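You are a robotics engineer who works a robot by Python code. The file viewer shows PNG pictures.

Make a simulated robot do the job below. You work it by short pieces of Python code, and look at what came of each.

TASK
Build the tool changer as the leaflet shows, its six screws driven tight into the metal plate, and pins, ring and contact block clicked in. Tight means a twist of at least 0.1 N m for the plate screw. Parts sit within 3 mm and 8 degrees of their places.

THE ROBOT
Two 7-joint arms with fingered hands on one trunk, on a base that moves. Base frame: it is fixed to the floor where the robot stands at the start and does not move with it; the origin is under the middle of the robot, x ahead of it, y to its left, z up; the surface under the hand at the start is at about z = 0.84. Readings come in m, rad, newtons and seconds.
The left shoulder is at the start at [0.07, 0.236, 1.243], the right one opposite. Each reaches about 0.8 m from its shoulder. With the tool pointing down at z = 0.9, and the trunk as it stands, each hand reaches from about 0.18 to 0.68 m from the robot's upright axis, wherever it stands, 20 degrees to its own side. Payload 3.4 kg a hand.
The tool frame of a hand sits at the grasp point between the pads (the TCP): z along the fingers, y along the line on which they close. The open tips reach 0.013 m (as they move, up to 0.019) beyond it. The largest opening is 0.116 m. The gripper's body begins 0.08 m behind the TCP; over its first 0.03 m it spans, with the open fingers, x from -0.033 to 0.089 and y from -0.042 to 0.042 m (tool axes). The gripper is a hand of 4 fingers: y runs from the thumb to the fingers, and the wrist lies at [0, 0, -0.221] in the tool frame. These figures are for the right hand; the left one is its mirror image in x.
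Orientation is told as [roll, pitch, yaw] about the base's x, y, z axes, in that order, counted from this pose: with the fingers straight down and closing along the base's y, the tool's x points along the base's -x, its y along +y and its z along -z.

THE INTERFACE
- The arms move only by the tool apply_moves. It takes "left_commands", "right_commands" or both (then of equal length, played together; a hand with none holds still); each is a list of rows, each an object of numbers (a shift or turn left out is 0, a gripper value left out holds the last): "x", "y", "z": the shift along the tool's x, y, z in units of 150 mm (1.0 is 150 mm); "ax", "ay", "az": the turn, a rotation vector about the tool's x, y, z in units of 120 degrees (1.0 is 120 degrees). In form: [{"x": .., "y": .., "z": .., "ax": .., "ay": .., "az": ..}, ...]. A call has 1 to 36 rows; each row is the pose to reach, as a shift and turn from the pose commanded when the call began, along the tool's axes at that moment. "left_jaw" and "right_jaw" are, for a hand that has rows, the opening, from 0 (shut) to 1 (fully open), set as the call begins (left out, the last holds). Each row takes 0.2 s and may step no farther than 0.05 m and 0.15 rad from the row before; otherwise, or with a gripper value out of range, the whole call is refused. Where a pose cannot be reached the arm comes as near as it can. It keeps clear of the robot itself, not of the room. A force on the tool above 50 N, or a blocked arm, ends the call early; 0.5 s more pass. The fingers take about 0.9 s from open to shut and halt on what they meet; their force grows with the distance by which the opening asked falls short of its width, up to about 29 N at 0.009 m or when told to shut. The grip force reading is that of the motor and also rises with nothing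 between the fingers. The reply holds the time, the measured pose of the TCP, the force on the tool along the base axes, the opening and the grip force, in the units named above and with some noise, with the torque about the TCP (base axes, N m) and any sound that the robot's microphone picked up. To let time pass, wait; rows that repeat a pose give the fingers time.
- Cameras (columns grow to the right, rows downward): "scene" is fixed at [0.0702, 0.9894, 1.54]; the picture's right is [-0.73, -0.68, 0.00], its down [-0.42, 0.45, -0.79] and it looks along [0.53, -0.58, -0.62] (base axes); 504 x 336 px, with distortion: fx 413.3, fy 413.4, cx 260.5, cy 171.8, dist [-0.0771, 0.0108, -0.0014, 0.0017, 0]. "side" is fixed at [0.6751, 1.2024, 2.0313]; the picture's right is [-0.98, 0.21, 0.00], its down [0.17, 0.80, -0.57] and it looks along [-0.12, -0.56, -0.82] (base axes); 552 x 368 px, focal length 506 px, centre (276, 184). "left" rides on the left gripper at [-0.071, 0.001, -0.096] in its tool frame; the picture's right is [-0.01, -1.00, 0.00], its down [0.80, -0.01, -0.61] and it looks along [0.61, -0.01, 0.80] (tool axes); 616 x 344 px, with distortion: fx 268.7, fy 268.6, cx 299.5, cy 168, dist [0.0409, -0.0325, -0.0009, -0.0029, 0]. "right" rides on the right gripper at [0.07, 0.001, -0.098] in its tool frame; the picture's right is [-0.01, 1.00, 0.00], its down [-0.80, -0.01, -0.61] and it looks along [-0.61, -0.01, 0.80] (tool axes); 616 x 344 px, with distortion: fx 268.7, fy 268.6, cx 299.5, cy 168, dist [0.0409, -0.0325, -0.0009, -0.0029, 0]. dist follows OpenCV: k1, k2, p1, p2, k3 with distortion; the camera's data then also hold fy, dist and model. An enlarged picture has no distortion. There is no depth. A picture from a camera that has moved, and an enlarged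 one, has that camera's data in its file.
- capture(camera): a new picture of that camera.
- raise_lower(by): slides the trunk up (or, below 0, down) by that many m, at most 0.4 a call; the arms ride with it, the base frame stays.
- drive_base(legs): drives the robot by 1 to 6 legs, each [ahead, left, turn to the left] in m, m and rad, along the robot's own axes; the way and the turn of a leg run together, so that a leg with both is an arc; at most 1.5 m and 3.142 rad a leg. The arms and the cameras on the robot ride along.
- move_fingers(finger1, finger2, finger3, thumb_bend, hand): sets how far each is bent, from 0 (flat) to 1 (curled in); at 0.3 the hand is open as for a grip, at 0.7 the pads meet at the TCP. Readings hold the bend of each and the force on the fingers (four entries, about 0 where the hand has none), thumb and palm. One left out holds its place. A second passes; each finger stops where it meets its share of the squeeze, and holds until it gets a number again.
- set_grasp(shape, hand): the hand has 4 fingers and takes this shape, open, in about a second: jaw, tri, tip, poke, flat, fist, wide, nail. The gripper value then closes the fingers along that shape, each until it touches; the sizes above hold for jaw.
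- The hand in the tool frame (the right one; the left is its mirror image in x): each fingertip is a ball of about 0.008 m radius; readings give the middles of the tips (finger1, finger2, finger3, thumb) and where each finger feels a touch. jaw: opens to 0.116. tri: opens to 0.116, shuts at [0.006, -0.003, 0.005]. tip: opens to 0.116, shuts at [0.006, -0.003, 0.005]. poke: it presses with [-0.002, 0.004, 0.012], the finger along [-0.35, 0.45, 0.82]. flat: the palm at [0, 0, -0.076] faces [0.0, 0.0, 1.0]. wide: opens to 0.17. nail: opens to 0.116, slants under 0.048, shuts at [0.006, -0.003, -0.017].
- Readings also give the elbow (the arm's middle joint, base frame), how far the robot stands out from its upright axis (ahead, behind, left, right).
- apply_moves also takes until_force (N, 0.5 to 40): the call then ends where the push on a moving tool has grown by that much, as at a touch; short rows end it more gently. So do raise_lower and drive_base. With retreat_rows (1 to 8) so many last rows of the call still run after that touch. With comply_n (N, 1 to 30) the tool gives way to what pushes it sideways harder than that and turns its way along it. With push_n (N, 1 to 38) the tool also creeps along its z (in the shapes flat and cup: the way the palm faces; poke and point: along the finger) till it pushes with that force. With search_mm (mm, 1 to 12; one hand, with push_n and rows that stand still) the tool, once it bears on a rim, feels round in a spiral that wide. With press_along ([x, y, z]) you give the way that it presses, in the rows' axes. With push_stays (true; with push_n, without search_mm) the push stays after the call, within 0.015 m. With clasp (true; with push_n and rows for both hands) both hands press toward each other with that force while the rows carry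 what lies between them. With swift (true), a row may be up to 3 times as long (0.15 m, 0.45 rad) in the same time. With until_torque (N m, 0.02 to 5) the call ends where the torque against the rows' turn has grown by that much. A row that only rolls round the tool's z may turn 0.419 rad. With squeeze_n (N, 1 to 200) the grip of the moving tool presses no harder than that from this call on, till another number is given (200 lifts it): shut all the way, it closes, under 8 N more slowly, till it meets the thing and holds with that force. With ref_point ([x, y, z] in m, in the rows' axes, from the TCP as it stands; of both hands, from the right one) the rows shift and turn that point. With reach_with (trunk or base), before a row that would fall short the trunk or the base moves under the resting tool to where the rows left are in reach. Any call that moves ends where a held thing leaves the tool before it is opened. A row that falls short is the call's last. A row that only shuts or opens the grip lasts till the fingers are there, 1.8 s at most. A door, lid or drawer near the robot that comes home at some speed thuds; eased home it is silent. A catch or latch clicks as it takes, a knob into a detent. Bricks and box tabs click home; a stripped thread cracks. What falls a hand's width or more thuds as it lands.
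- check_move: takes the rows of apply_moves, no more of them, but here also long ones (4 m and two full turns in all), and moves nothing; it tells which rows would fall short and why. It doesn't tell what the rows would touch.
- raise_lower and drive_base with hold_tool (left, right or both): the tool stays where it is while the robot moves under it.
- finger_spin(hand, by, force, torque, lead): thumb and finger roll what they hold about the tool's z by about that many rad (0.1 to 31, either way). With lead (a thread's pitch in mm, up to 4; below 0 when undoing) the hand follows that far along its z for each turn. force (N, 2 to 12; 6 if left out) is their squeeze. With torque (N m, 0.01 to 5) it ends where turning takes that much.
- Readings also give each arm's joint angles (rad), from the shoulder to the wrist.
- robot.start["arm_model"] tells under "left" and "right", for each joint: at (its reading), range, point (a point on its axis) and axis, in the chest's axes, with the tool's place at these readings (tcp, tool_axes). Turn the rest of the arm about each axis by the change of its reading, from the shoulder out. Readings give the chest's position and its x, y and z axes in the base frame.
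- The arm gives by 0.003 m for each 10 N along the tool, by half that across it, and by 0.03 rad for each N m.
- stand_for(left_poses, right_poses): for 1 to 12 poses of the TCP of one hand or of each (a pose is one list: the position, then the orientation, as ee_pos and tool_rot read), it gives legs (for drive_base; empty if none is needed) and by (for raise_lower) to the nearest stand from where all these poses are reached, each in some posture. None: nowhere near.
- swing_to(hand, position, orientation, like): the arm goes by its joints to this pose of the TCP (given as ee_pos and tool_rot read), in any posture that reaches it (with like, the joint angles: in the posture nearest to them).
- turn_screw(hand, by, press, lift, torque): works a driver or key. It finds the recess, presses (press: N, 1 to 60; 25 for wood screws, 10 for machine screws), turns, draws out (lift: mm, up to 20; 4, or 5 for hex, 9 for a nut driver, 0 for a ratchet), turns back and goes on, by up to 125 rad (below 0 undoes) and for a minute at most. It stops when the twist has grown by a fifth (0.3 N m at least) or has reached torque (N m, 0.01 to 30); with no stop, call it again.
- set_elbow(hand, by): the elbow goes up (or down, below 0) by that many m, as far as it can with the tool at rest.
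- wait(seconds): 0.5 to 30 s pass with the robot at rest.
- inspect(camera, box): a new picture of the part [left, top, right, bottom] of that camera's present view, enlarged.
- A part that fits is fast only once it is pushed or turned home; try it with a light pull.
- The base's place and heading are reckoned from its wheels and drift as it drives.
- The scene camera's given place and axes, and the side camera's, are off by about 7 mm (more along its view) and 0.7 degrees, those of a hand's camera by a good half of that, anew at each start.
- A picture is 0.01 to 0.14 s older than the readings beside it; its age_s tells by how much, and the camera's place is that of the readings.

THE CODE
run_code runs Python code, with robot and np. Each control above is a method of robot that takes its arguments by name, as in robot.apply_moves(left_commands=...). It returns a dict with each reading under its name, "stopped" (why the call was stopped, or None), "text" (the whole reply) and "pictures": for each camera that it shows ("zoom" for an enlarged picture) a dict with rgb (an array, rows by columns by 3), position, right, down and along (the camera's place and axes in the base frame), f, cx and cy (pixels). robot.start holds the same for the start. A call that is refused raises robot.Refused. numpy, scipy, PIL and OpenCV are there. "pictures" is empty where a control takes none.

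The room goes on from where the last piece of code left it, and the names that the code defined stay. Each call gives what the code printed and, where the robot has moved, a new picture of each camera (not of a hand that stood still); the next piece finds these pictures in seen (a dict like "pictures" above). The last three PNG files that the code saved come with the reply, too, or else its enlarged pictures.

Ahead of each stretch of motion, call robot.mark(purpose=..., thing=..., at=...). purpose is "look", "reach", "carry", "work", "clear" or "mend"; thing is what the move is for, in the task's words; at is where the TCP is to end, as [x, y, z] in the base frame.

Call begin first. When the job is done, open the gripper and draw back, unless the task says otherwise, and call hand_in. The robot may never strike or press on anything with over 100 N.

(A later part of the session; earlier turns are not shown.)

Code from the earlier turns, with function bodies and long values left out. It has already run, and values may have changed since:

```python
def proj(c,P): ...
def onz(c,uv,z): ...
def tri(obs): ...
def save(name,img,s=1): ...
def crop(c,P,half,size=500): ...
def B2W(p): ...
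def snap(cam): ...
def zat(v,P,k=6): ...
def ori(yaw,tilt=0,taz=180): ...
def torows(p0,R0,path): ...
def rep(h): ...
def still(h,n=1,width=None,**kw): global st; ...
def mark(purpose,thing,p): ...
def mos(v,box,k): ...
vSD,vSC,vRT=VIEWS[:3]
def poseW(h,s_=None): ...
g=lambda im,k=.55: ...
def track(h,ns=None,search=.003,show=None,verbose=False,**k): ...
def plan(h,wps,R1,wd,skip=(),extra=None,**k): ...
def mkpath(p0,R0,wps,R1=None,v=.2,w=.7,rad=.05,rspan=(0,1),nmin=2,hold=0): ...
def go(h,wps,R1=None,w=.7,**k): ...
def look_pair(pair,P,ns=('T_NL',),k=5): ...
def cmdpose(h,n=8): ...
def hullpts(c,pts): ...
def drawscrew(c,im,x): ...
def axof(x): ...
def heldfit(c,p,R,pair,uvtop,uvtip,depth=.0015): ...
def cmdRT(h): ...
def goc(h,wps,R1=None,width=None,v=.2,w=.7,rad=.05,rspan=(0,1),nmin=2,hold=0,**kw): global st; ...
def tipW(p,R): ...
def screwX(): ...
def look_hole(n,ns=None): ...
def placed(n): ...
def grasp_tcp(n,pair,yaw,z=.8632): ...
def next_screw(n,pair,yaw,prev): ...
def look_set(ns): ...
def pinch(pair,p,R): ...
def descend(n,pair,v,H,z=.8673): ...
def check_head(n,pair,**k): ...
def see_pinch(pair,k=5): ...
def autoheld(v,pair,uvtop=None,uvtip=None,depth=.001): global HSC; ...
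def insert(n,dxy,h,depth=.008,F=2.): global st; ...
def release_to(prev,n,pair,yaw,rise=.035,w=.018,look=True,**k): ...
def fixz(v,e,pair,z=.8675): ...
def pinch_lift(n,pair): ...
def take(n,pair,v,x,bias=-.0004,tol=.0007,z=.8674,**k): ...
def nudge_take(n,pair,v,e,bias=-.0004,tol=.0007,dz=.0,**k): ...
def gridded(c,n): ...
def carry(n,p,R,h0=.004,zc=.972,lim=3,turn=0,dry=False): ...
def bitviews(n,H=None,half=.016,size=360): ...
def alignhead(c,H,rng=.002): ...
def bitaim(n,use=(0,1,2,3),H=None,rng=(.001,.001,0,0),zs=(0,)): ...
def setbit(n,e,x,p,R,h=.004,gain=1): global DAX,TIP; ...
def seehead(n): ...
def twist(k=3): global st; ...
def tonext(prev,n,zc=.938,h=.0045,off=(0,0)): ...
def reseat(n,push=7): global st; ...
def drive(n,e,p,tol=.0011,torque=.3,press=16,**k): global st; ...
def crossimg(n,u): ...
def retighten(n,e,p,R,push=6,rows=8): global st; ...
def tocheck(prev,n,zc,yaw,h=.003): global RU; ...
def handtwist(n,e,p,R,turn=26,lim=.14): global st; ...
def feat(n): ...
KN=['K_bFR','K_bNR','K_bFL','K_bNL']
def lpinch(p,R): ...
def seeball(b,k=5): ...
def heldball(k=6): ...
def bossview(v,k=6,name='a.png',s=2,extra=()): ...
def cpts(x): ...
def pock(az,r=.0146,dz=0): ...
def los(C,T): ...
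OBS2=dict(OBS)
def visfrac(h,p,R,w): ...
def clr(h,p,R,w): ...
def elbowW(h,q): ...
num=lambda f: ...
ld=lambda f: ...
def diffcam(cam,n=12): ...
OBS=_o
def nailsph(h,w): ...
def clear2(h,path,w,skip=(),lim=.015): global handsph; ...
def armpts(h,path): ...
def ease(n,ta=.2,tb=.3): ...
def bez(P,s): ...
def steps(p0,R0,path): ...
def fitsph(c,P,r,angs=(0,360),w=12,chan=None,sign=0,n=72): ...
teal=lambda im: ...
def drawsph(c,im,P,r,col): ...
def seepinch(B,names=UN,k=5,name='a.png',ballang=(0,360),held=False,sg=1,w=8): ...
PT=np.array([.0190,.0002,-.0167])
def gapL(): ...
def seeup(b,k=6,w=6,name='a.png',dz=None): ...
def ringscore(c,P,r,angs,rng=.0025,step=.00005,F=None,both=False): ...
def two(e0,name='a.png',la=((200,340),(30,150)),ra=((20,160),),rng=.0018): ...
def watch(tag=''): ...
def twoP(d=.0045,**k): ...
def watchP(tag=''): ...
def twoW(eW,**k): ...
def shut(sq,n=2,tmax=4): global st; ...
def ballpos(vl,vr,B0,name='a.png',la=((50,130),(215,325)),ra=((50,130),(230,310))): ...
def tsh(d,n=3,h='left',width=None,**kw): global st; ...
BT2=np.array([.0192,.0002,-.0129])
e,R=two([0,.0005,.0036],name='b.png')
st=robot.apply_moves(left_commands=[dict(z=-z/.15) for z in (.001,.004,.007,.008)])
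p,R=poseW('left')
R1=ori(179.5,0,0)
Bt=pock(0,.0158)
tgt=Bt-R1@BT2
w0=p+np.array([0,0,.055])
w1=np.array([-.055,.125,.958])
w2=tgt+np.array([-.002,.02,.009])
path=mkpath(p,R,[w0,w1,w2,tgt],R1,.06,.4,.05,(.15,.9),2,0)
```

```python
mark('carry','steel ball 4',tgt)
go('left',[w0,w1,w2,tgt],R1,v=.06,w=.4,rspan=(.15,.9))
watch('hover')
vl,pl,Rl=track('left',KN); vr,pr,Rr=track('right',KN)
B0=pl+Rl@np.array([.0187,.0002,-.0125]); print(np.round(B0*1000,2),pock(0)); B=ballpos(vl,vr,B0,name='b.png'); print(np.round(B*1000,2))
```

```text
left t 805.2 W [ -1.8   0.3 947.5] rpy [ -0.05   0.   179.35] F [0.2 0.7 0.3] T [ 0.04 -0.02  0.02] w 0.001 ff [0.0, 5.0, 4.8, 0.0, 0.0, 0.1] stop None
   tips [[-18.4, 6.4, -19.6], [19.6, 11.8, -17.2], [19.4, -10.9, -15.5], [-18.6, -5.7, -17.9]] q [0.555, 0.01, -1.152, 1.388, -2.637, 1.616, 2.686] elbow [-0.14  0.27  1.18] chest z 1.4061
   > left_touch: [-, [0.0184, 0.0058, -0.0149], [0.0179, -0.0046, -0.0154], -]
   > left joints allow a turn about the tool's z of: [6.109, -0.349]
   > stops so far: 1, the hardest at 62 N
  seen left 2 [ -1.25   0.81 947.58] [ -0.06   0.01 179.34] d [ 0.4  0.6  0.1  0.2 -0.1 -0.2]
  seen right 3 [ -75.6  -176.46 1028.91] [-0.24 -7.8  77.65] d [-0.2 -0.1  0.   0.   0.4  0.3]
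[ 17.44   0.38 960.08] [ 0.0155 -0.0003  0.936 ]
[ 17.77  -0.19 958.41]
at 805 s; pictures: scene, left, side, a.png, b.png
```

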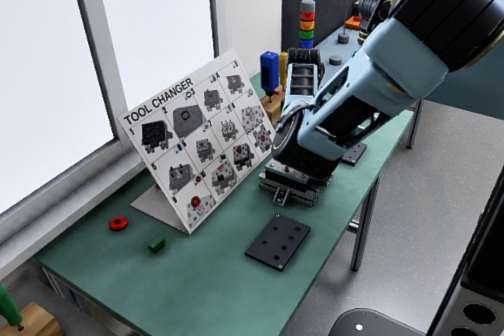

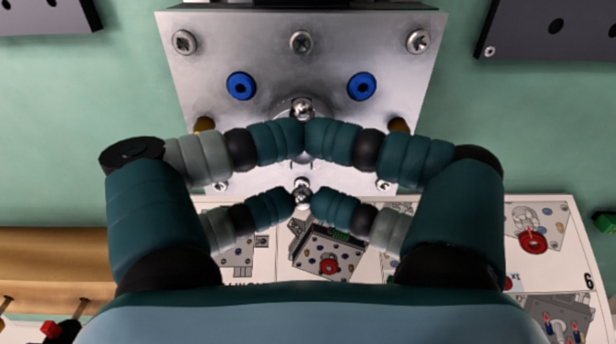

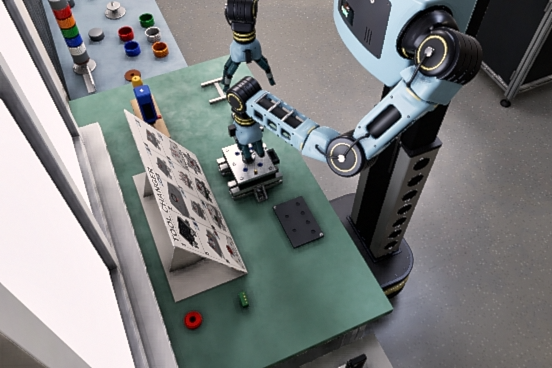

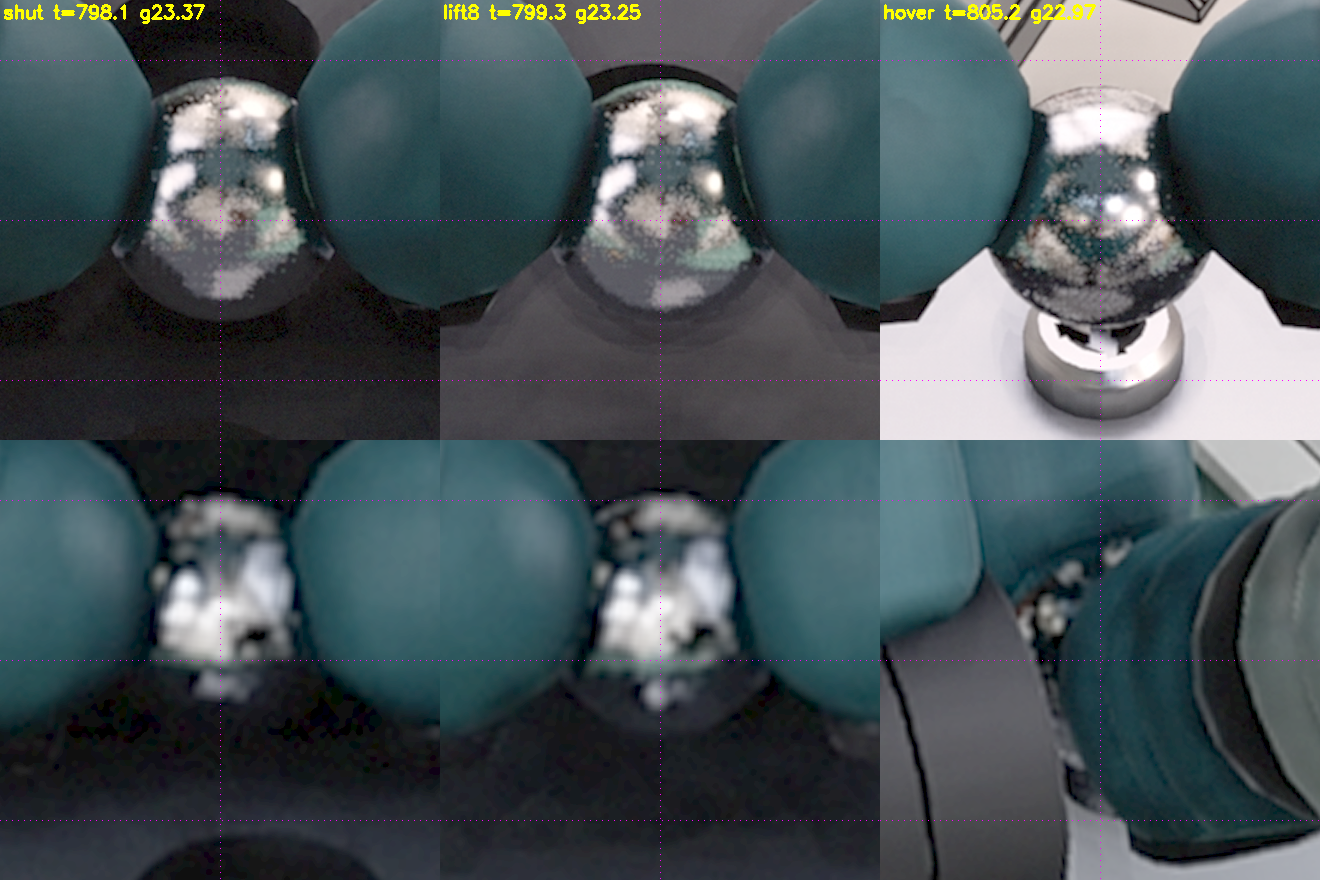

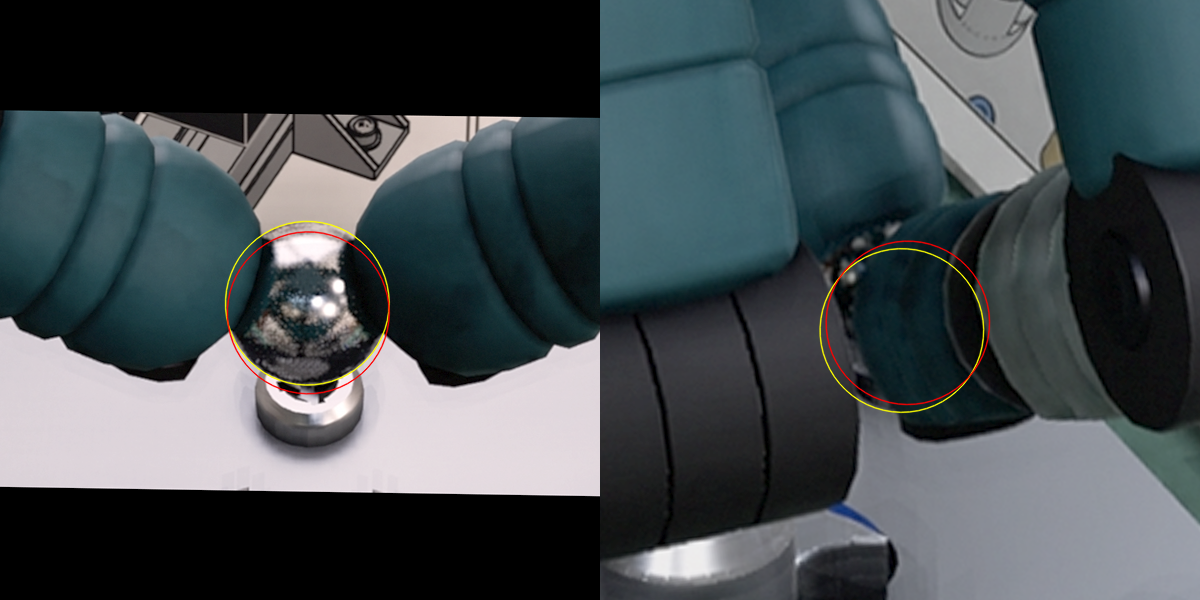

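```python
p,R=poseW('left'); d=np.array([-.0008,-.0003,-.0177])
mark('carry','steel ball 4',p+d)
go('left',[p+d],None,v=.025,until_force=3)
vl,pl,Rl=track('left',KN); vr,pr,Rr=track('right',KN)
B0=pl+Rl@np.array([.0187,.0007,-.0124]); print(np.round(B0*1000,2))
B=ballpos(vl,vr,B0); bossview(vr,extra=[B0],name='b.png')
```

```text
left t 806.9 W [ -4.4  -0.1 930.7] rpy [  0.06   0.08 179.23] F [ 0.2 -0.7  0.1] T [ 0.01 -0.    0.02] w 0.0009 ff [0.1, 5.0, 4.9, 0.1, 0.0, 0.0] stop None
   tips [[-18.4, 6.4, -19.6], [19.6, 11.8, -17.2], [19.4, -10.9, -15.5], [-18.6, -5.7, -17.9]] q [0.543, 0.002, -1.166, 1.337, -2.649, 1.566, 2.677] elbow [-0.15  0.27  1.18] chest z 1.4061
   > left_touch: [-, [0.0176, 0.0065, -0.0153], [0.0181, -0.005, -0.015], -]
   > left joints allow a turn about the tool's z of: [6.109, -0.349]
   > stops so far: 1, the hardest at 62 N
  seen left 4 [ -3.19  -0.25 930.77] [  0.07   0.09 179.26] d [ 1.1  0.1  0.1 -0.1 -0.2  0.5]
  seen right 3 [ -75.55 -176.3  1028.89] [-0.23 -7.79 77.65] d [-0.2  0.  -0.  -0.   0.3  0.3]
[ 15.48  -1.18 943.2 ]
at 807 s; pictures: scene, left, side, a.png, b.png
```

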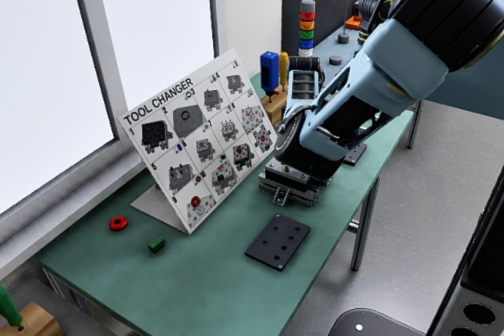

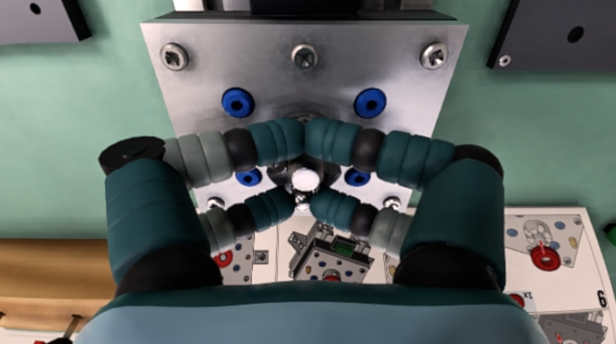

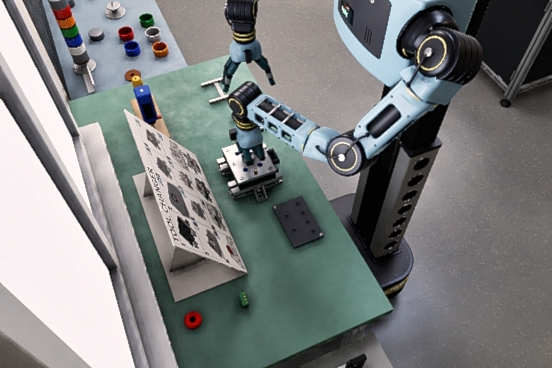

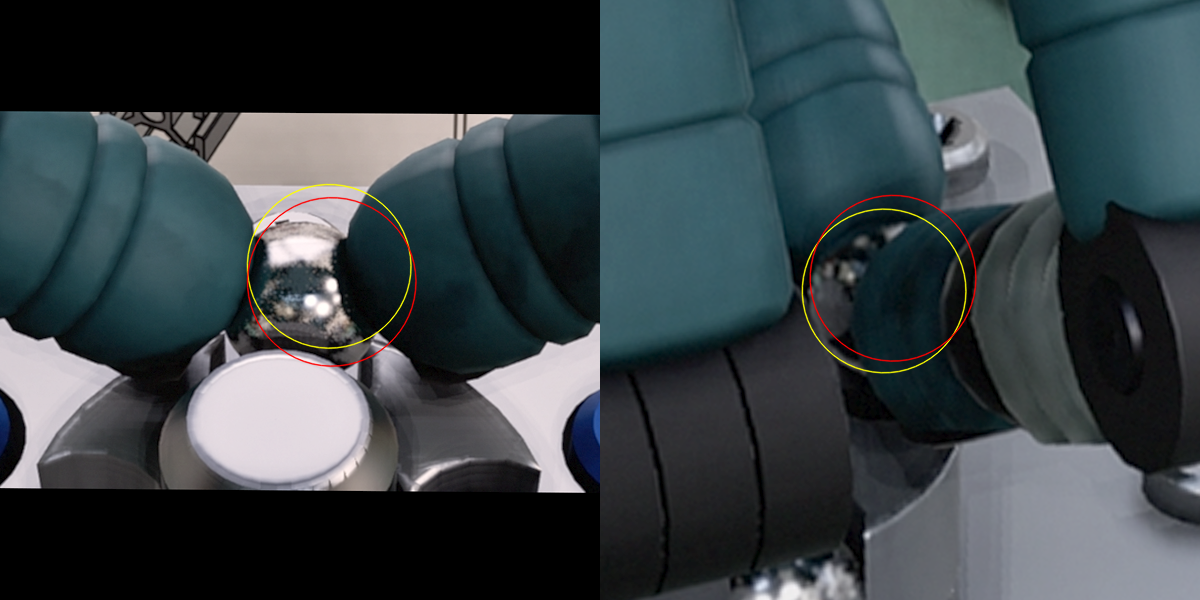

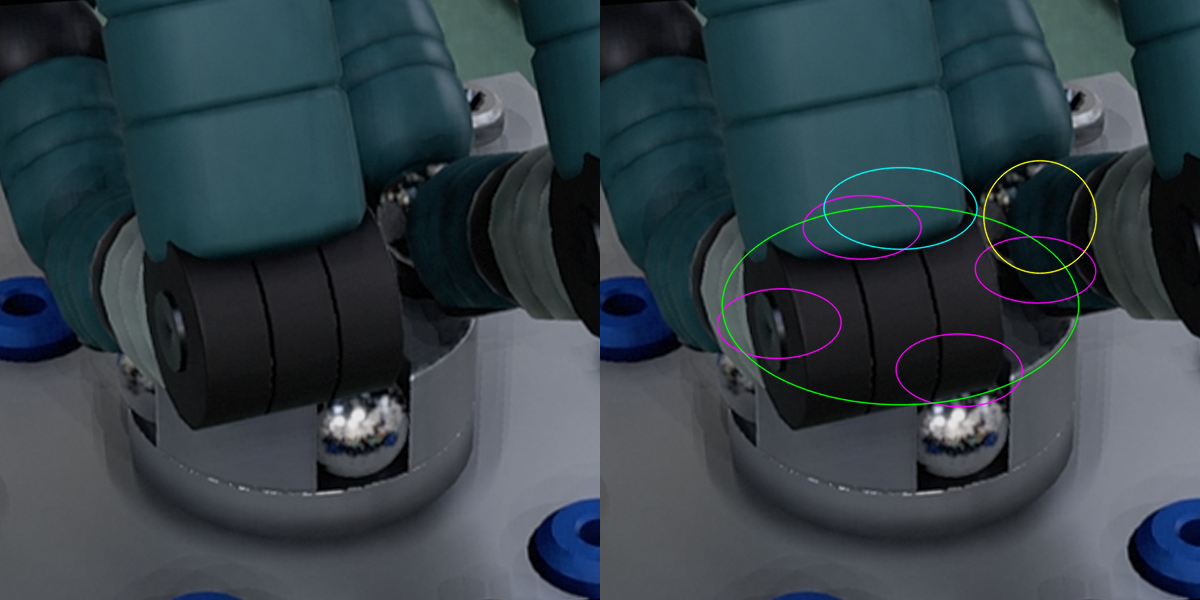

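```python
p,R=poseW('left'); mark('clear','steel ball 4',p)
still('left',2,.012)
vr,pr,Rr=track('right',KN); bossview(vr,name='b.png')
```

```text
left t 807.8 W [ -4.3  -0.1 930.8] rpy [  0.05   0.08 179.24] F [-0.5 -0.1 -0.5] T [-0.05 -0.01 -0.01] w 0.0114 ff [0.1, 0.0, 0.1, 0.0, 0.0, 0.0] stop None
   tips [[-19.3, 14.6, -18.2], [18.8, 13.6, -17.1], [19.2, -13.4, -16.6], [-18.7, -13.8, -17.2]] q [0.543, 0.002, -1.166, 1.337, -2.649, 1.566, 2.679] elbow [-0.15  0.27  1.18] chest z 1.4061
   > left_mean force: [-0.06, -0.11, 0.08]
   > right_mean force: [0.16, -0.09, -0.04]
   > left joints allow a turn about the tool's z of: [6.109, -0.349]
   > stops so far: 1, the hardest at 62 N
  seen right 3 [ -75.6  -176.41 1028.88] [-0.23 -7.8  77.65] d [-0.2 -0.  -0.   0.   0.4  0.2]
at 808 s; pictures: scene, left, side, b.png
```

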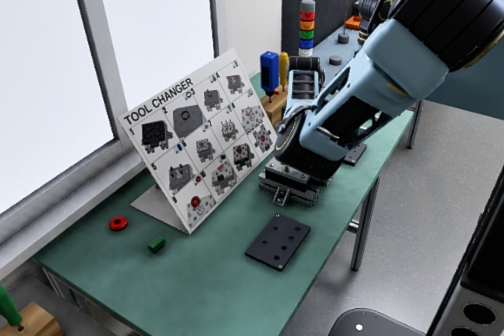

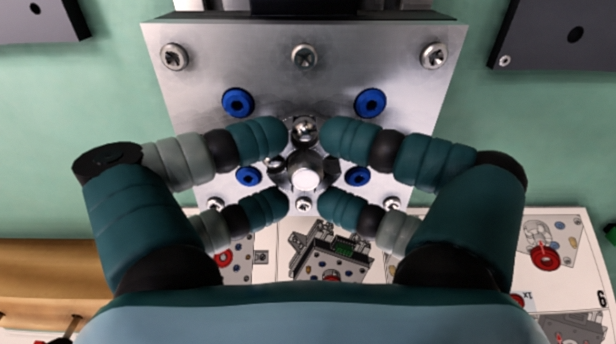

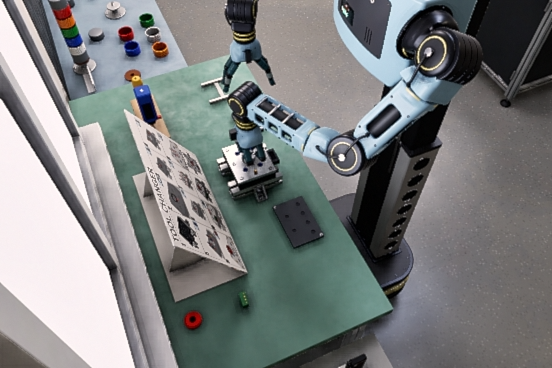

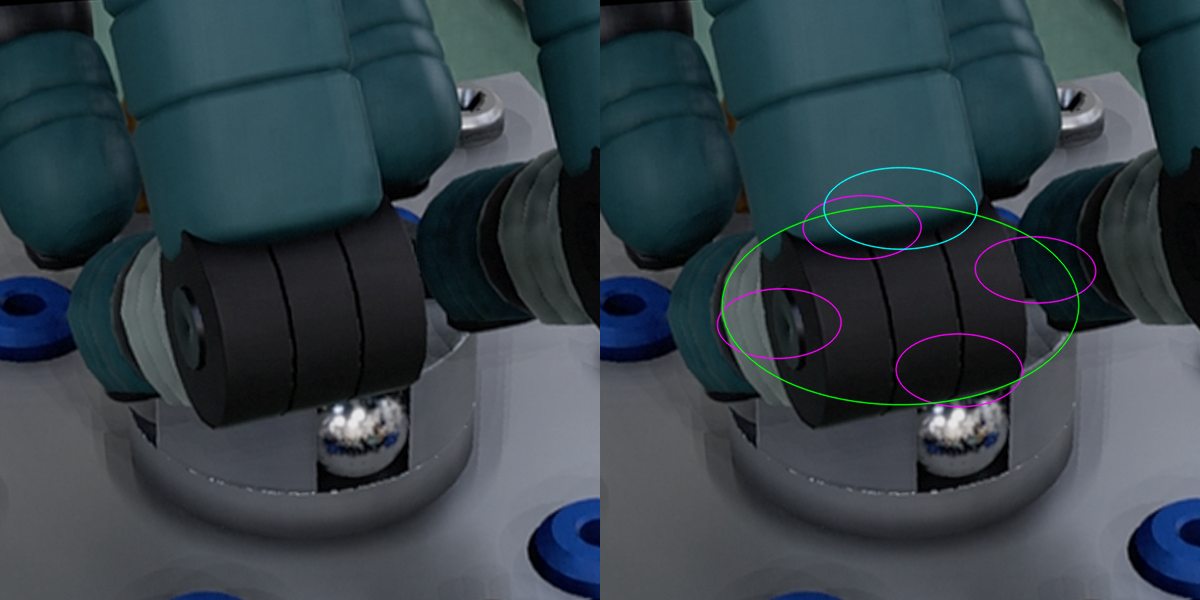

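```python
p,R=poseW('left'); tgt=p+np.array([-.02,.05,.075])
mark('clear','steel ball 4',tgt)
go('left',[p+np.array([0,0,.04]),tgt],None,v=.15,rad=.03)
vr,pr,Rr=track('right',KN); bossview(vr,name='b.png'); vl=snap('left'); bossview(vl,name='c.png')
print(OBS2.keys() if hasattr(OBS2,'keys') else OBS2)
```

```text
left t 809.5 W [ -21.8   48.7 1004. ] rpy [  0.12   0.22 179.31] F [ 0.6 -0.7 -0.2] T [-0.02  0.   -0.04] w 0.0115 ff [0.0, 0.0, 0.0, 0.0, 0.0, 0.0] stop None
   tips [[-19.3, 14.6, -18.2], [18.8, 13.6, -17.1], [19.2, -13.4, -16.6], [-18.7, -13.8, -17.2]] q [0.518, 0.199, -1.096, 1.772, -2.58, 1.812, 2.744] elbow [-0.15  0.33  1.18] chest z 1.4061
   > left joints allow a turn about the tool's z of: [6.109, -0.349]
   > stops so far: 1, the hardest at 62 N
  seen right 3 [ -75.51 -176.61 1028.84] [-0.23 -7.79 77.65] d [-0.2 -0.1  0.  -0.   0.2  0.3]
dict_keys(['leaflet', 'table', 'fixture', 'rails', 'rod', 'pinR', 'pinL', 'block', 'yellow', 'stray', 'utray', 'balls', 'brL', 'cb', 'ring', 'leftbench', 'bNL', 'bFL', 'bFR', 'bNR', 'boss', 'plate', 'pNL', 'pFR', 'pFM', 'pFL', 'socket', 'pNM', 'pNR', 'blue', 'column', 'chest'])
at 810 s; pictures: scene, left, side, b.png, c.png
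```

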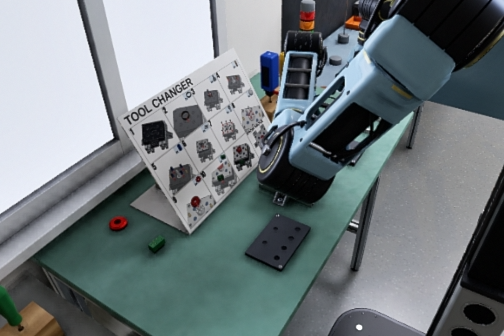

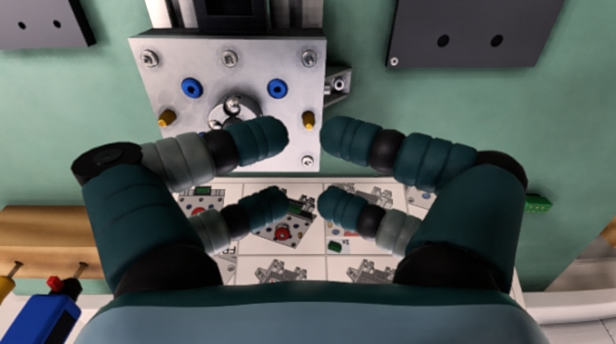

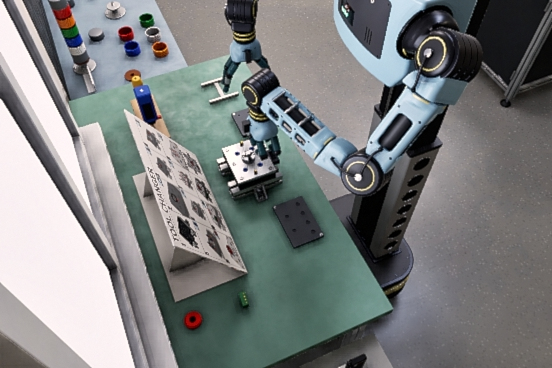

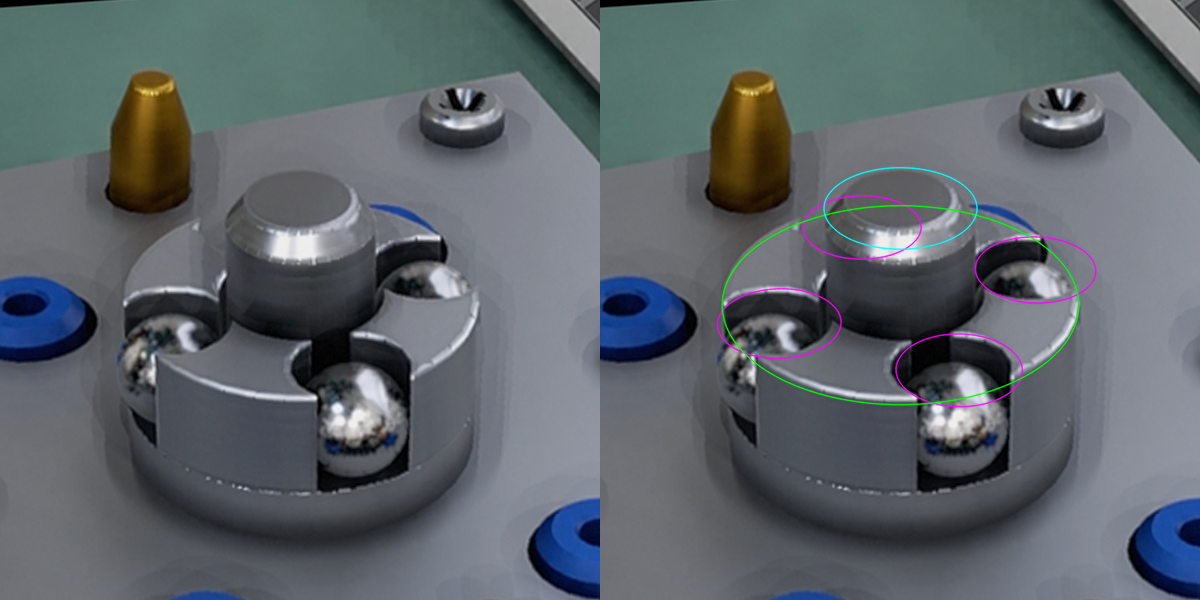

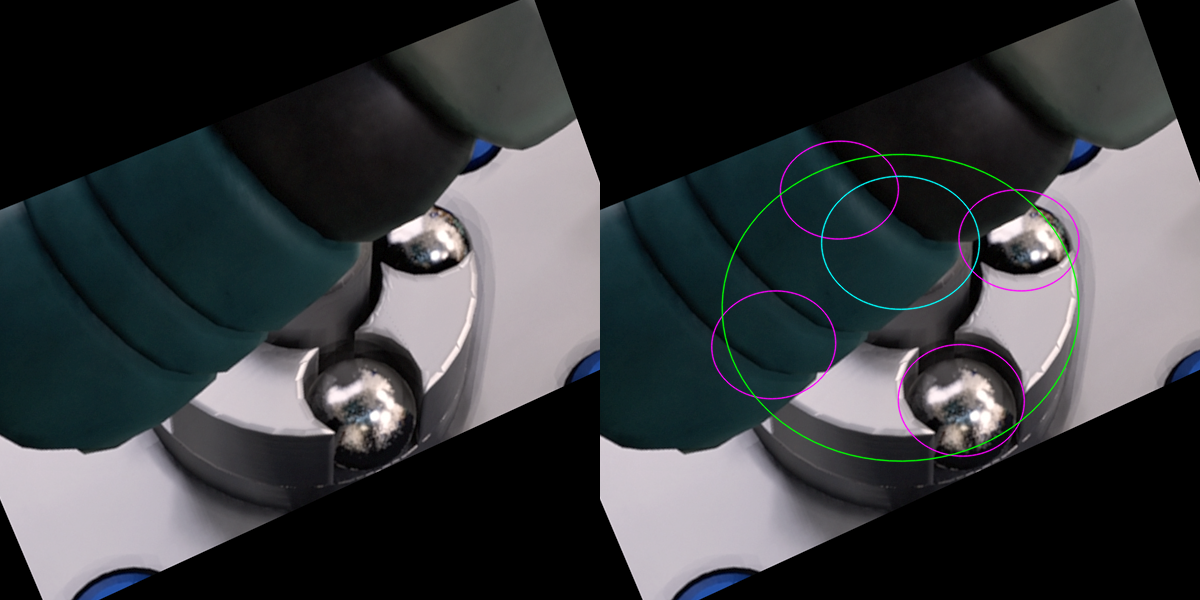

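```python
for k in ('leftbench','column','chest','table'): print(k, OBS2[k])
print(st['robot x, y, heading'], st['stands out'], B2W(st['chest position']), st['trunk travel left (down, up)'])
print(B2W([0.0702,0.9894,1.54]),B2W([0.6751,1.2024,2.0313]), B2W([0,0,0]))
p,R=poseW('left')
for tgt,R1 in (([-.12,.56,1.05],ori(170,20,0)),([-.15,.58,1.08],ori(170,25,0)),([-.12,.56,1.05],ori(150,20,-30)),([-.05,.58,1.08],ori(170,20,0))):
    plan('left',[np.array([-.05,.3,1.06]),np.array(tgt)],R1,.116,v=.25,w=.7)
```

```text
leftbench <function <lambda> at 0x7faa9cd160c0>
column <function <lambda> at 0x7faa9cc5c400>
chest <function <lambda> at 0x7faa9cc5da80>
table <function <lambda> at 0x7faa9cd16480>
[0.1932, 0.3187, 0.202] [0.396, 0.263, 0.325, 0.567] [-0.3721  0.0605  1.4059] [-0.913, 0.027]
[-0.3464  0.7414  1.5397] [0.2901 0.8189 2.0312] [-0.6279 -0.2098 -0.0002]
  clearance {}
   13 rows every row is in reach
  clearance {}
   14 rows every row is in reach
  clearance {}
   13 rows every row is in reach
  clearance {}
   14 rows every row is in reach
at 810 s; pictures: scene, side
```

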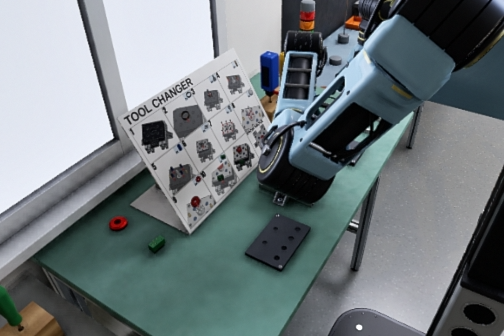

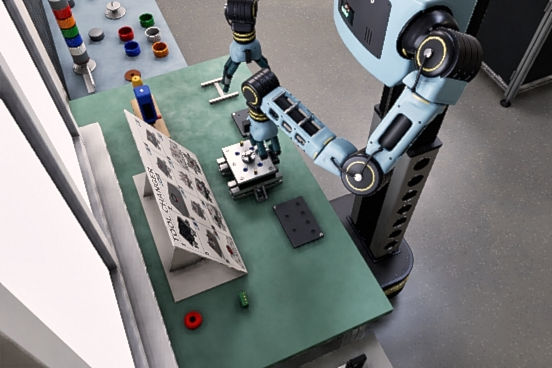

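```python
tgt=np.array([-.12,.56,1.05]); mark('look','the fallen steel ball',tgt)
go('left',[np.array([-.05,.3,1.06]),tgt],ori(170,20,0),width=.116,v=.25)
vl=snap('left'); c=mos(vl,[0,0,616,344],3); print(c['rgb'].shape); save('a.png',c['rgb'])
```

```text
left t 813.2 W [-121.6  563.8 1051.3] rpy [  3.68 -19.78 169.48] F [-0.2 -0.5  0.3] T [ 0.02 -0.06  0.02] w 0.1154 ff [0.1, 0.0, 0.0, 0.0, 0.0, 0.0] stop None
   tips [[-19.3, 66.3, 5.0], [20.2, 66.2, 4.8], [19.1, -65.9, 4.7], [-19.2, -66.0, 4.7]] q [0.049, 1.843, -0.744, 1.847, -1.4, 1.19, 1.503] elbow [-0.28  0.57  1.46] chest z 1.4029
   > left joints allow a turn about the tool's z of: [4.363, -1.571]
   > stops so far: 1, the hardest at 62 N
(1098, 1935, 3)
at 813 s; pictures: scene, left, side, a.png
```

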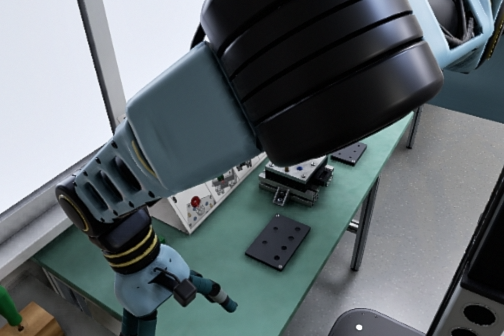

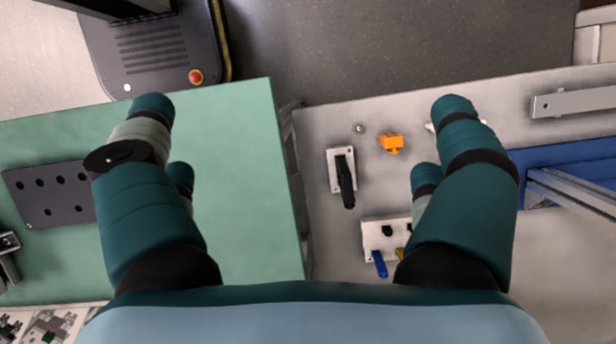

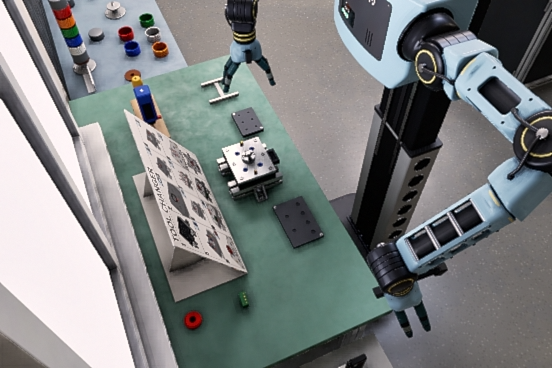

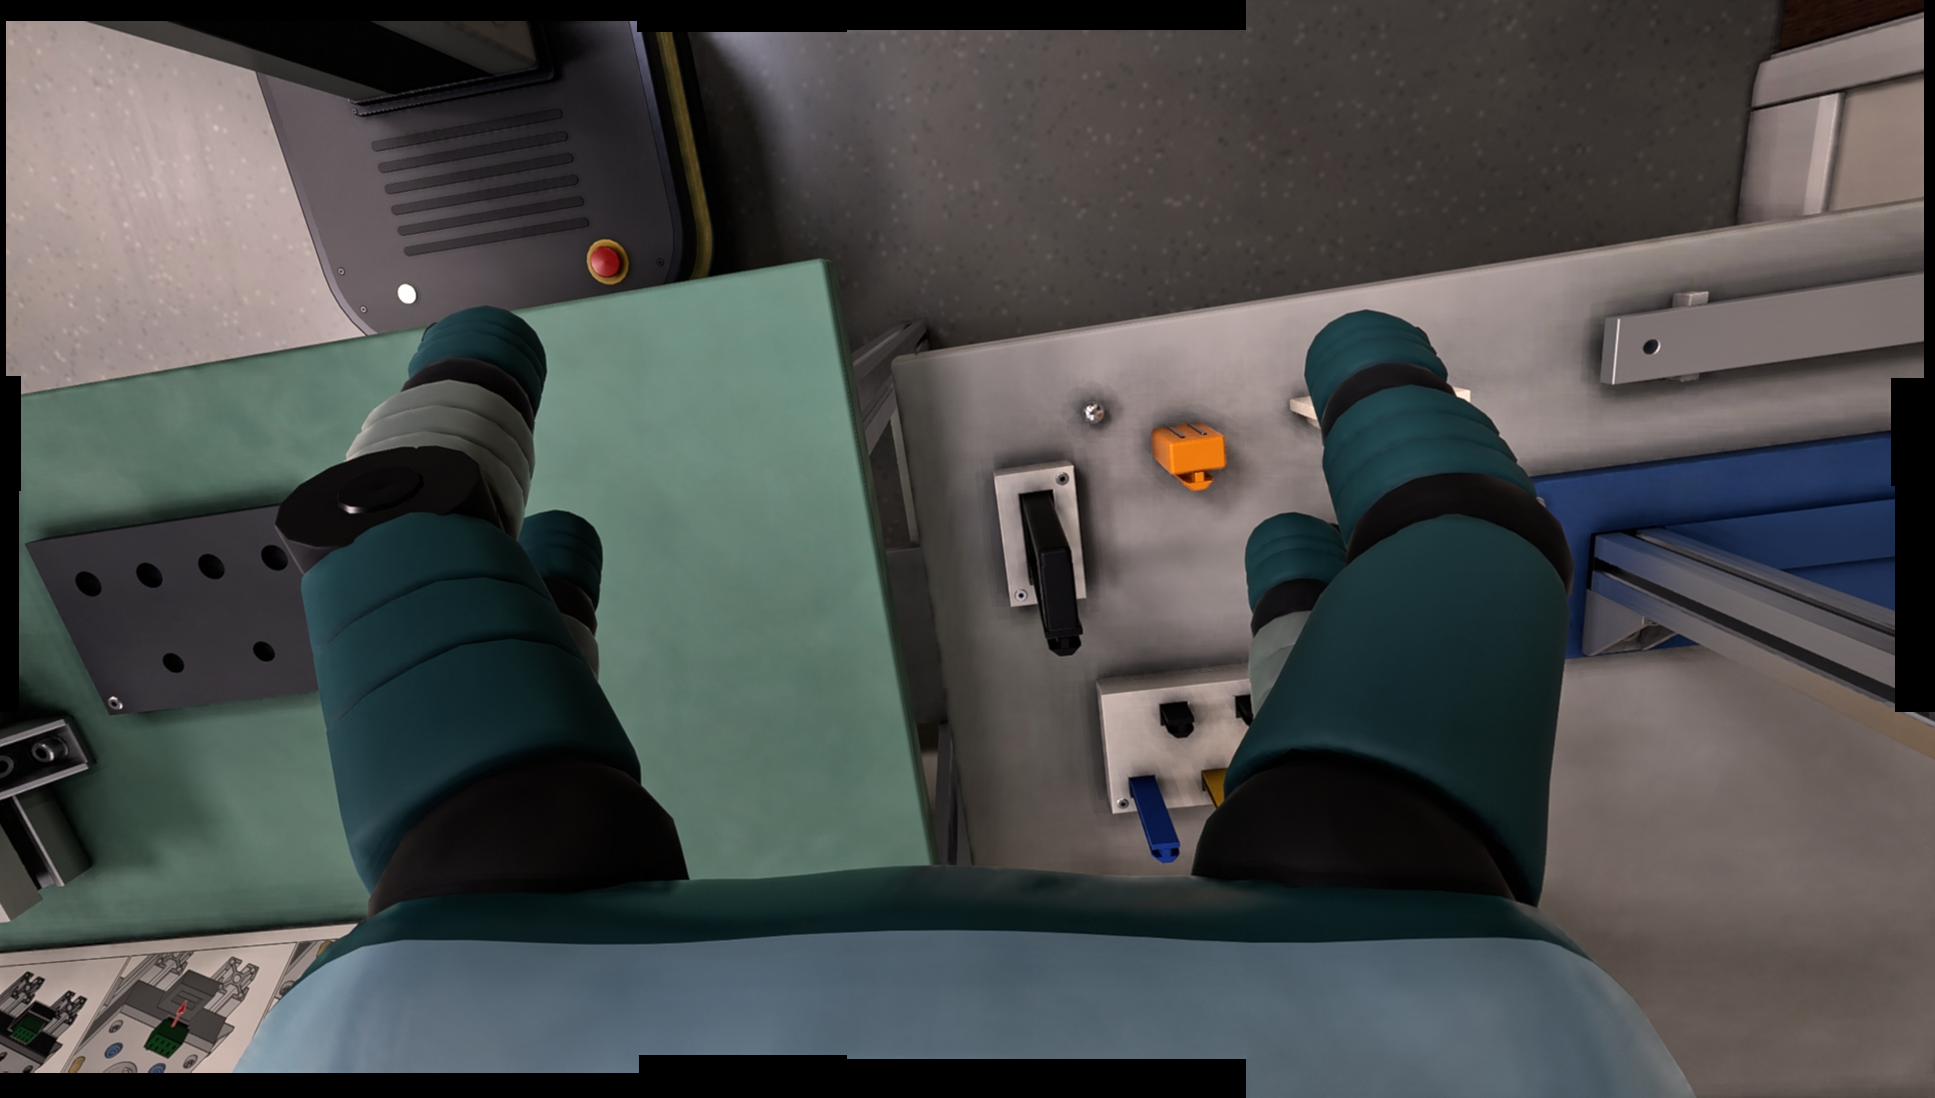

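```python
cL1=c; vL1=vl
cz=mos(vl,[300,85,440,215],6); save('a.png',cz['rgb']); print(cz['rgb'].shape,cz['f'],cz['position'])
for z in (.70,.74,.76,.78,.8): print(z, onz(c,[1093,411],z), np.linalg.norm(onz(c,[1093,411],z)-c['position']))
cs=mos(vSD,[300,310,420,368],6); save('b.png',cs['rgb'])
```

```text
(777, 836, 3) 1612.1999999999998 [-0.1509  0.5737  1.1759]
0.7 [-0.0679  0.6378  0.7   ] 0.48732608754032997
0.74 [-0.0749  0.6324  0.74  ] 0.4463678080789217
0.76 [-0.0784  0.6297  0.76  ] 0.42588866834821754
0.78 [-0.0818  0.627   0.78  ] 0.4054095286175134
0.8 [-0.0853  0.6243  0.8   ] 0.38493038888680925
at 813 s; pictures: a.png, b.png
```

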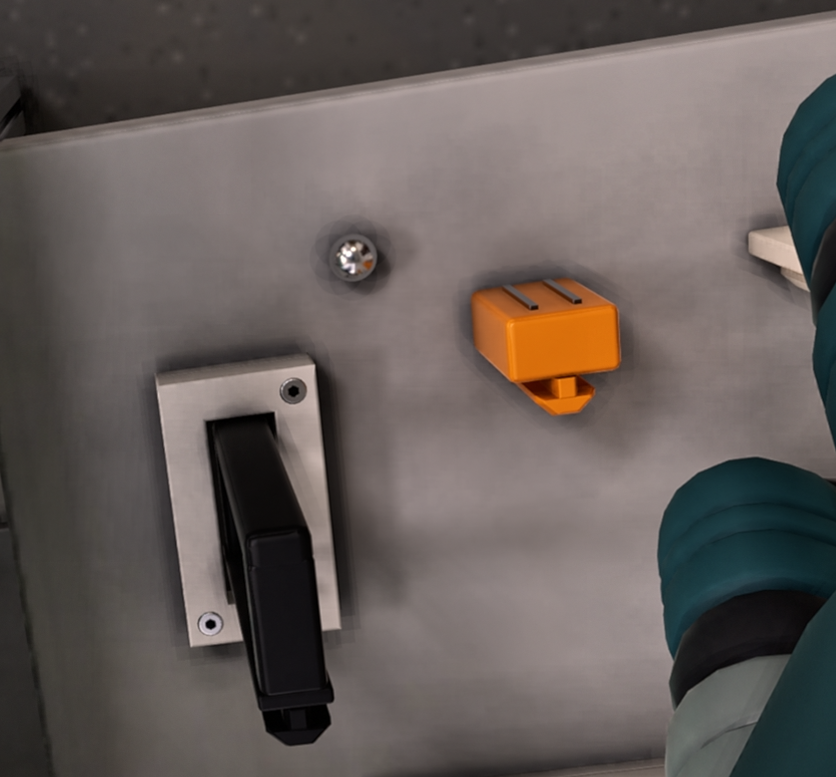

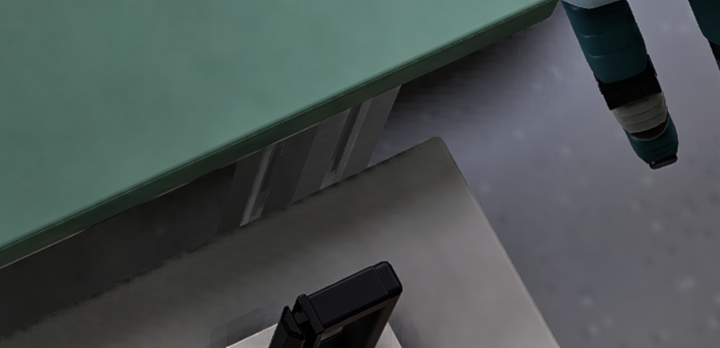

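```python
czL1=cz; csS=cs
P,e=tri([(cL1,[892,357]),(cs,[441,137])]); print('bench corner',P,e)
P2,e=tri([(cL1,[828,260]),(cs,[556,1])]); print('table corner',P2,e)
for nm,a,b in (('handle top NR',[303,530],[401,287]),('handle top NL',[249,537],[385,263])):
    print(nm,tri([(cz,a),(cs,b)]))
B0=onz(cz,[353,257],.778); cb=zat(vl,B0,6); cc=crop(cb,B0,.012,600); save('a.png',g(cc['rgb'],.7))
zb=P[2]
for nm,uv in dict(ball=[353,257],holdNL=[157,375],holdNR=[314,362],holdFR=[341,629],holdFL=[190,646],orNL=[473,292],orFL=[476,348],orNR=[565,279],white=[749,245]).items(): print(nm,onz(cz,uv,zb+(.006 if nm=='ball' else .0)), onz(cz,uv,zb+.02))
for nm,uv in dict(edge1=[900,357],edge2=[1900,203],left2=[975,860],blue=[1540,478],blue2=[1570,658],prof=[1595,535],bar=[1605,318],blk=[1098,683]).items(): print(nm,onz(cL1,uv,zb))
```

```text
bench corner [-0.1201  0.5316  0.7566] [0.0004 0.0004]
table corner [-0.1677  0.5197  0.8338] [0.0006 0.0006]
handle top NR (array([-0.043 ,  0.6003,  0.8653]), array([0.0001, 0.0001]))
handle top NL (array([-0.0424,  0.5896,  0.8635]), array([0.0001, 0.0001]))
ball [-0.0784  0.6289  0.7626] [-0.0808  0.6271  0.7766]
holdNL [-0.0536  0.5761  0.7566] [-0.0582  0.576   0.7766]
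holdNR [-0.0513  0.6172  0.7566] [-0.056   0.6151  0.7766]
holdFR [0.0247 0.6171 0.7566] [0.0164 0.6151 0.7766]
holdFL [0.0244 0.5754 0.7566] [0.016  0.5753 0.7766]
orNL [-0.0638  0.6592  0.7566] [-0.068   0.6551  0.7766]
orFL [-0.049   0.6589  0.7566] [-0.0539  0.6549  0.7766]
orNR [-0.0638  0.6824  0.7566] [-0.068   0.6772  0.7766]
white [-0.0659  0.7281  0.7566] [-0.0699  0.7207  0.7766]
edge1 [-0.1196  0.536   0.7566]
edge2 [-0.1191  0.9967  0.7566]
left2 [0.1899 0.5331 0.7566]
blue [-0.0107  0.8501  0.7566]
blue2 [0.0938 0.8719 0.7566]
prof [0.024  0.879  0.7566]
bar [-0.0869  0.8748  0.7566]
blk [0.0775 0.6188 0.7566]
at 813 s; pictures: a.png
```

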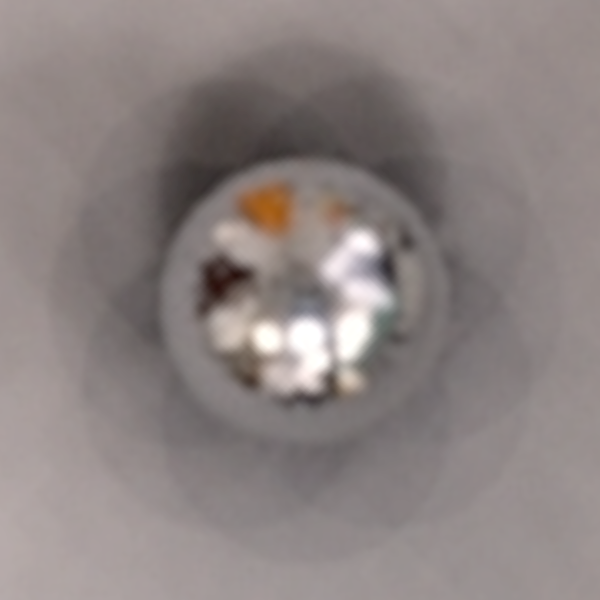

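```python
def sdbox(lo,hi):
    lo=np.array(lo,float); hi=np.array(hi,float); c_=(lo+hi)/2; h_=(hi-lo)/2
    def f(P):
        q=np.abs(P-c_)-h_; return np.linalg.norm(np.maximum(q,0),axis=-1)+np.minimum(q.max(-1),0)
    return f
ZB=.757
OBS.pop('leftbench',None); OBS.pop('balls',None)
OBS['lb_top']=sdbox([-.12,.532,.72],[.45,1.6,ZB]); OBS['lb_hold']=sdbox([-.057,.575,ZB],[.025,.618,ZB+.025]); OBS['lb_handle']=sdbox([-.046,.585,ZB],[.02,.606,.87])
OBS['lb_orange']=sdbox([-.065,.657,ZB],[-.03,.684,ZB+.06]); OBS['lb_white']=sdbox([-.08,.715,ZB],[-.03,.85,ZB+.06]); OBS['lb_frame']=sdbox([-.012,.845,ZB],[.3,1.3,1.3]); OBS['lb_blk']=sdbox([.07,.615,ZB],[.2,.75,.87])
BL=np.array([-.0784,.6289,.763]); R1=ori(189,0,0)
fin=BL-R1@np.array([PT[0],PT[1],PT[2]+.0036]); hov=fin+np.array([-.003,0,.075]); print(fin,hov)
p,R=poseW('left'); wps=[hov+np.array([-.005,-.005,.06]),hov]
path=mkpath(p,R,wps,R1,.2,.6,.05,(0,.75),2,0); c=clear2('left',path,.06,lim=.03)
print(robot.check_move(left_commands=torows(p,R,path+[(fin,R1)]))['text'])
c=clear2('left',[(hov,R1),(fin,R1)],.0135,lim=.04)
```

```text
[-0.0972  0.6261  0.7499] [-0.1002  0.6261  0.8249]
Traceback (most recent call last):
  File "code374", line 13, in <module>
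    path=mkpath(p,R,wps,R1,.2,.6,.05,(0,.75),2,0); c=clear2('left',path,.06,lim=.03)
                                                     ~~~~~~^^^^^^^^^^^^^^^^^^^^^^^^^
  File "code291", line 14, in clear2
    try: return clearance(h,path,w,skip,lim=lim)
                ~~~~~~~~~^^^^^^^^^^^^^^^^^^^^^^^
  File "code62", line 38, in clearance
    d=f(P)-S[:,3]; i,j=np.unravel_index(d.argmin(),d.shape)
      ~^^^
  File "code62", line 21, in <lambda>
    OBS={'leaflet':lambda P:sdbox((P-[a_[0],0,a_[2]])@RL.T,[0,PW['lf_BR'][1]-.001,-.004],[LL,PW['lf_BL'][1]+.001,.004]),
                            ~~~~~^^^^^^^^^^^^^^^^^^^^^^^^^^^^^^^^^^^^^^^^^^^^^^^^^^^^^^^^^^^^^^^^^^^^^^^^^^^^^^^^^^^^^^
TypeError: sdbox() takes 2 positional arguments but 3 were given
at 813 s; pictures: none, as the robot has not moved
```

```python
mkbox=sdbox
def sdbox(P,lo,hi): return mkbox(lo,hi)(P)
p,R=poseW('left'); wps=[hov+np.array([-.005,-.005,.06]),hov]
path=mkpath(p,R,wps,R1,.2,.6,.05,(0,.75),2,0); c=clear2('left',path,.06,lim=.03)
print(len(path),robot.check_move(left_commands=torows(p,R,path+[(fin,R1)]))['text'])
c=clear2('left',[(hov,R1),(fin,R1)],.0135,lim=.04)
```

```text
clearance {'lb_handle': (18.4, 1.0, -50), 'lb_orange': (25.3, 1.0, -17)}
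9 every row is in reach
left fingertips at the last pose, as now bent (base frame): [[0.345, 0.861, 0.745], [0.38, 0.875, 0.745], [0.332, 0.998, 0.746], [0.297, 0.984, 0.746]]
  clearance {'table': (36.6, 0.5, -40), 'lb_top': (1.9, 1.0, -17), 'lb_hold': (3.2, 1.0, -36), 'lb_handle': (11.2, 1.0, -105), 'lb_orange': (7.4, 1.0, -69), 'lb_white': (20.1, 1.0, -40)}
at 813 s; pictures: scene, side
```

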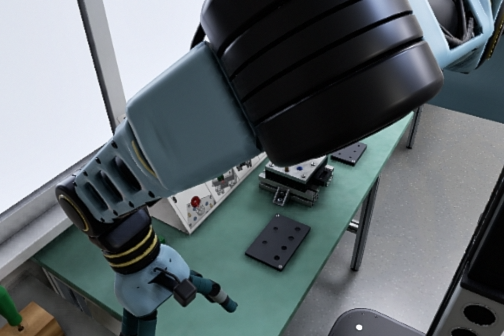

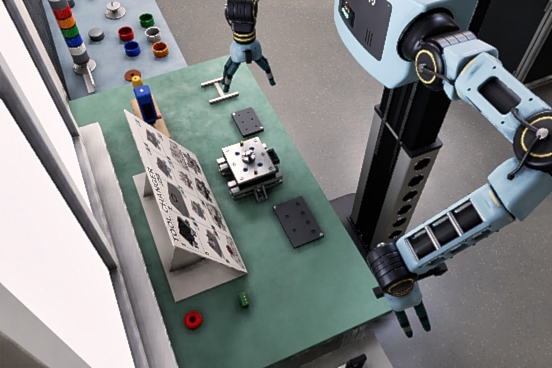

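```python
hov=fin+np.array([-.005,0,.085]); mark('mend','the fallen steel ball',fin)
go('left',[hov+np.array([-.005,-.005,.06]),hov],R1,width=.03,v=.2,w=.6,rspan=(0,.75))
vl=snap('left'); cL2=mos(vl,[130,20,490,290],4); save('a.png',cL2['rgb']); print(cL2['rgb'].shape, proj(cL2,BL))
```

```text
left t 815.5 W [-103.   622.6  832.8] rpy [  -0.02    0.02 -171.2 ] F [ 0.4 -0.2  0.1] T [ 0.02  0.03 -0.03] w 0.0304 ff [0.1, 0.0, 0.0, 0.0, 0.1, 0.1] stop None
   tips [[-18.7, 23.0, -16.6], [19.4, 22.7, -17.1], [18.4, -22.8, -18.3], [-19.9, -22.2, -17.9]] q [0.017, 1.246, -0.888, 1.15, -1.567, 0.658, 1.477] elbow [-0.28  0.55  1.29] chest z 1.4029
   > left joints allow a turn about the tool's z of: [4.363, -1.396]
   > stops so far: 1, the hardest at 62 N
(1071, 1424, 3) [690.3857 425.7615]
at 815 s; pictures: scene, left, side, a.png
```

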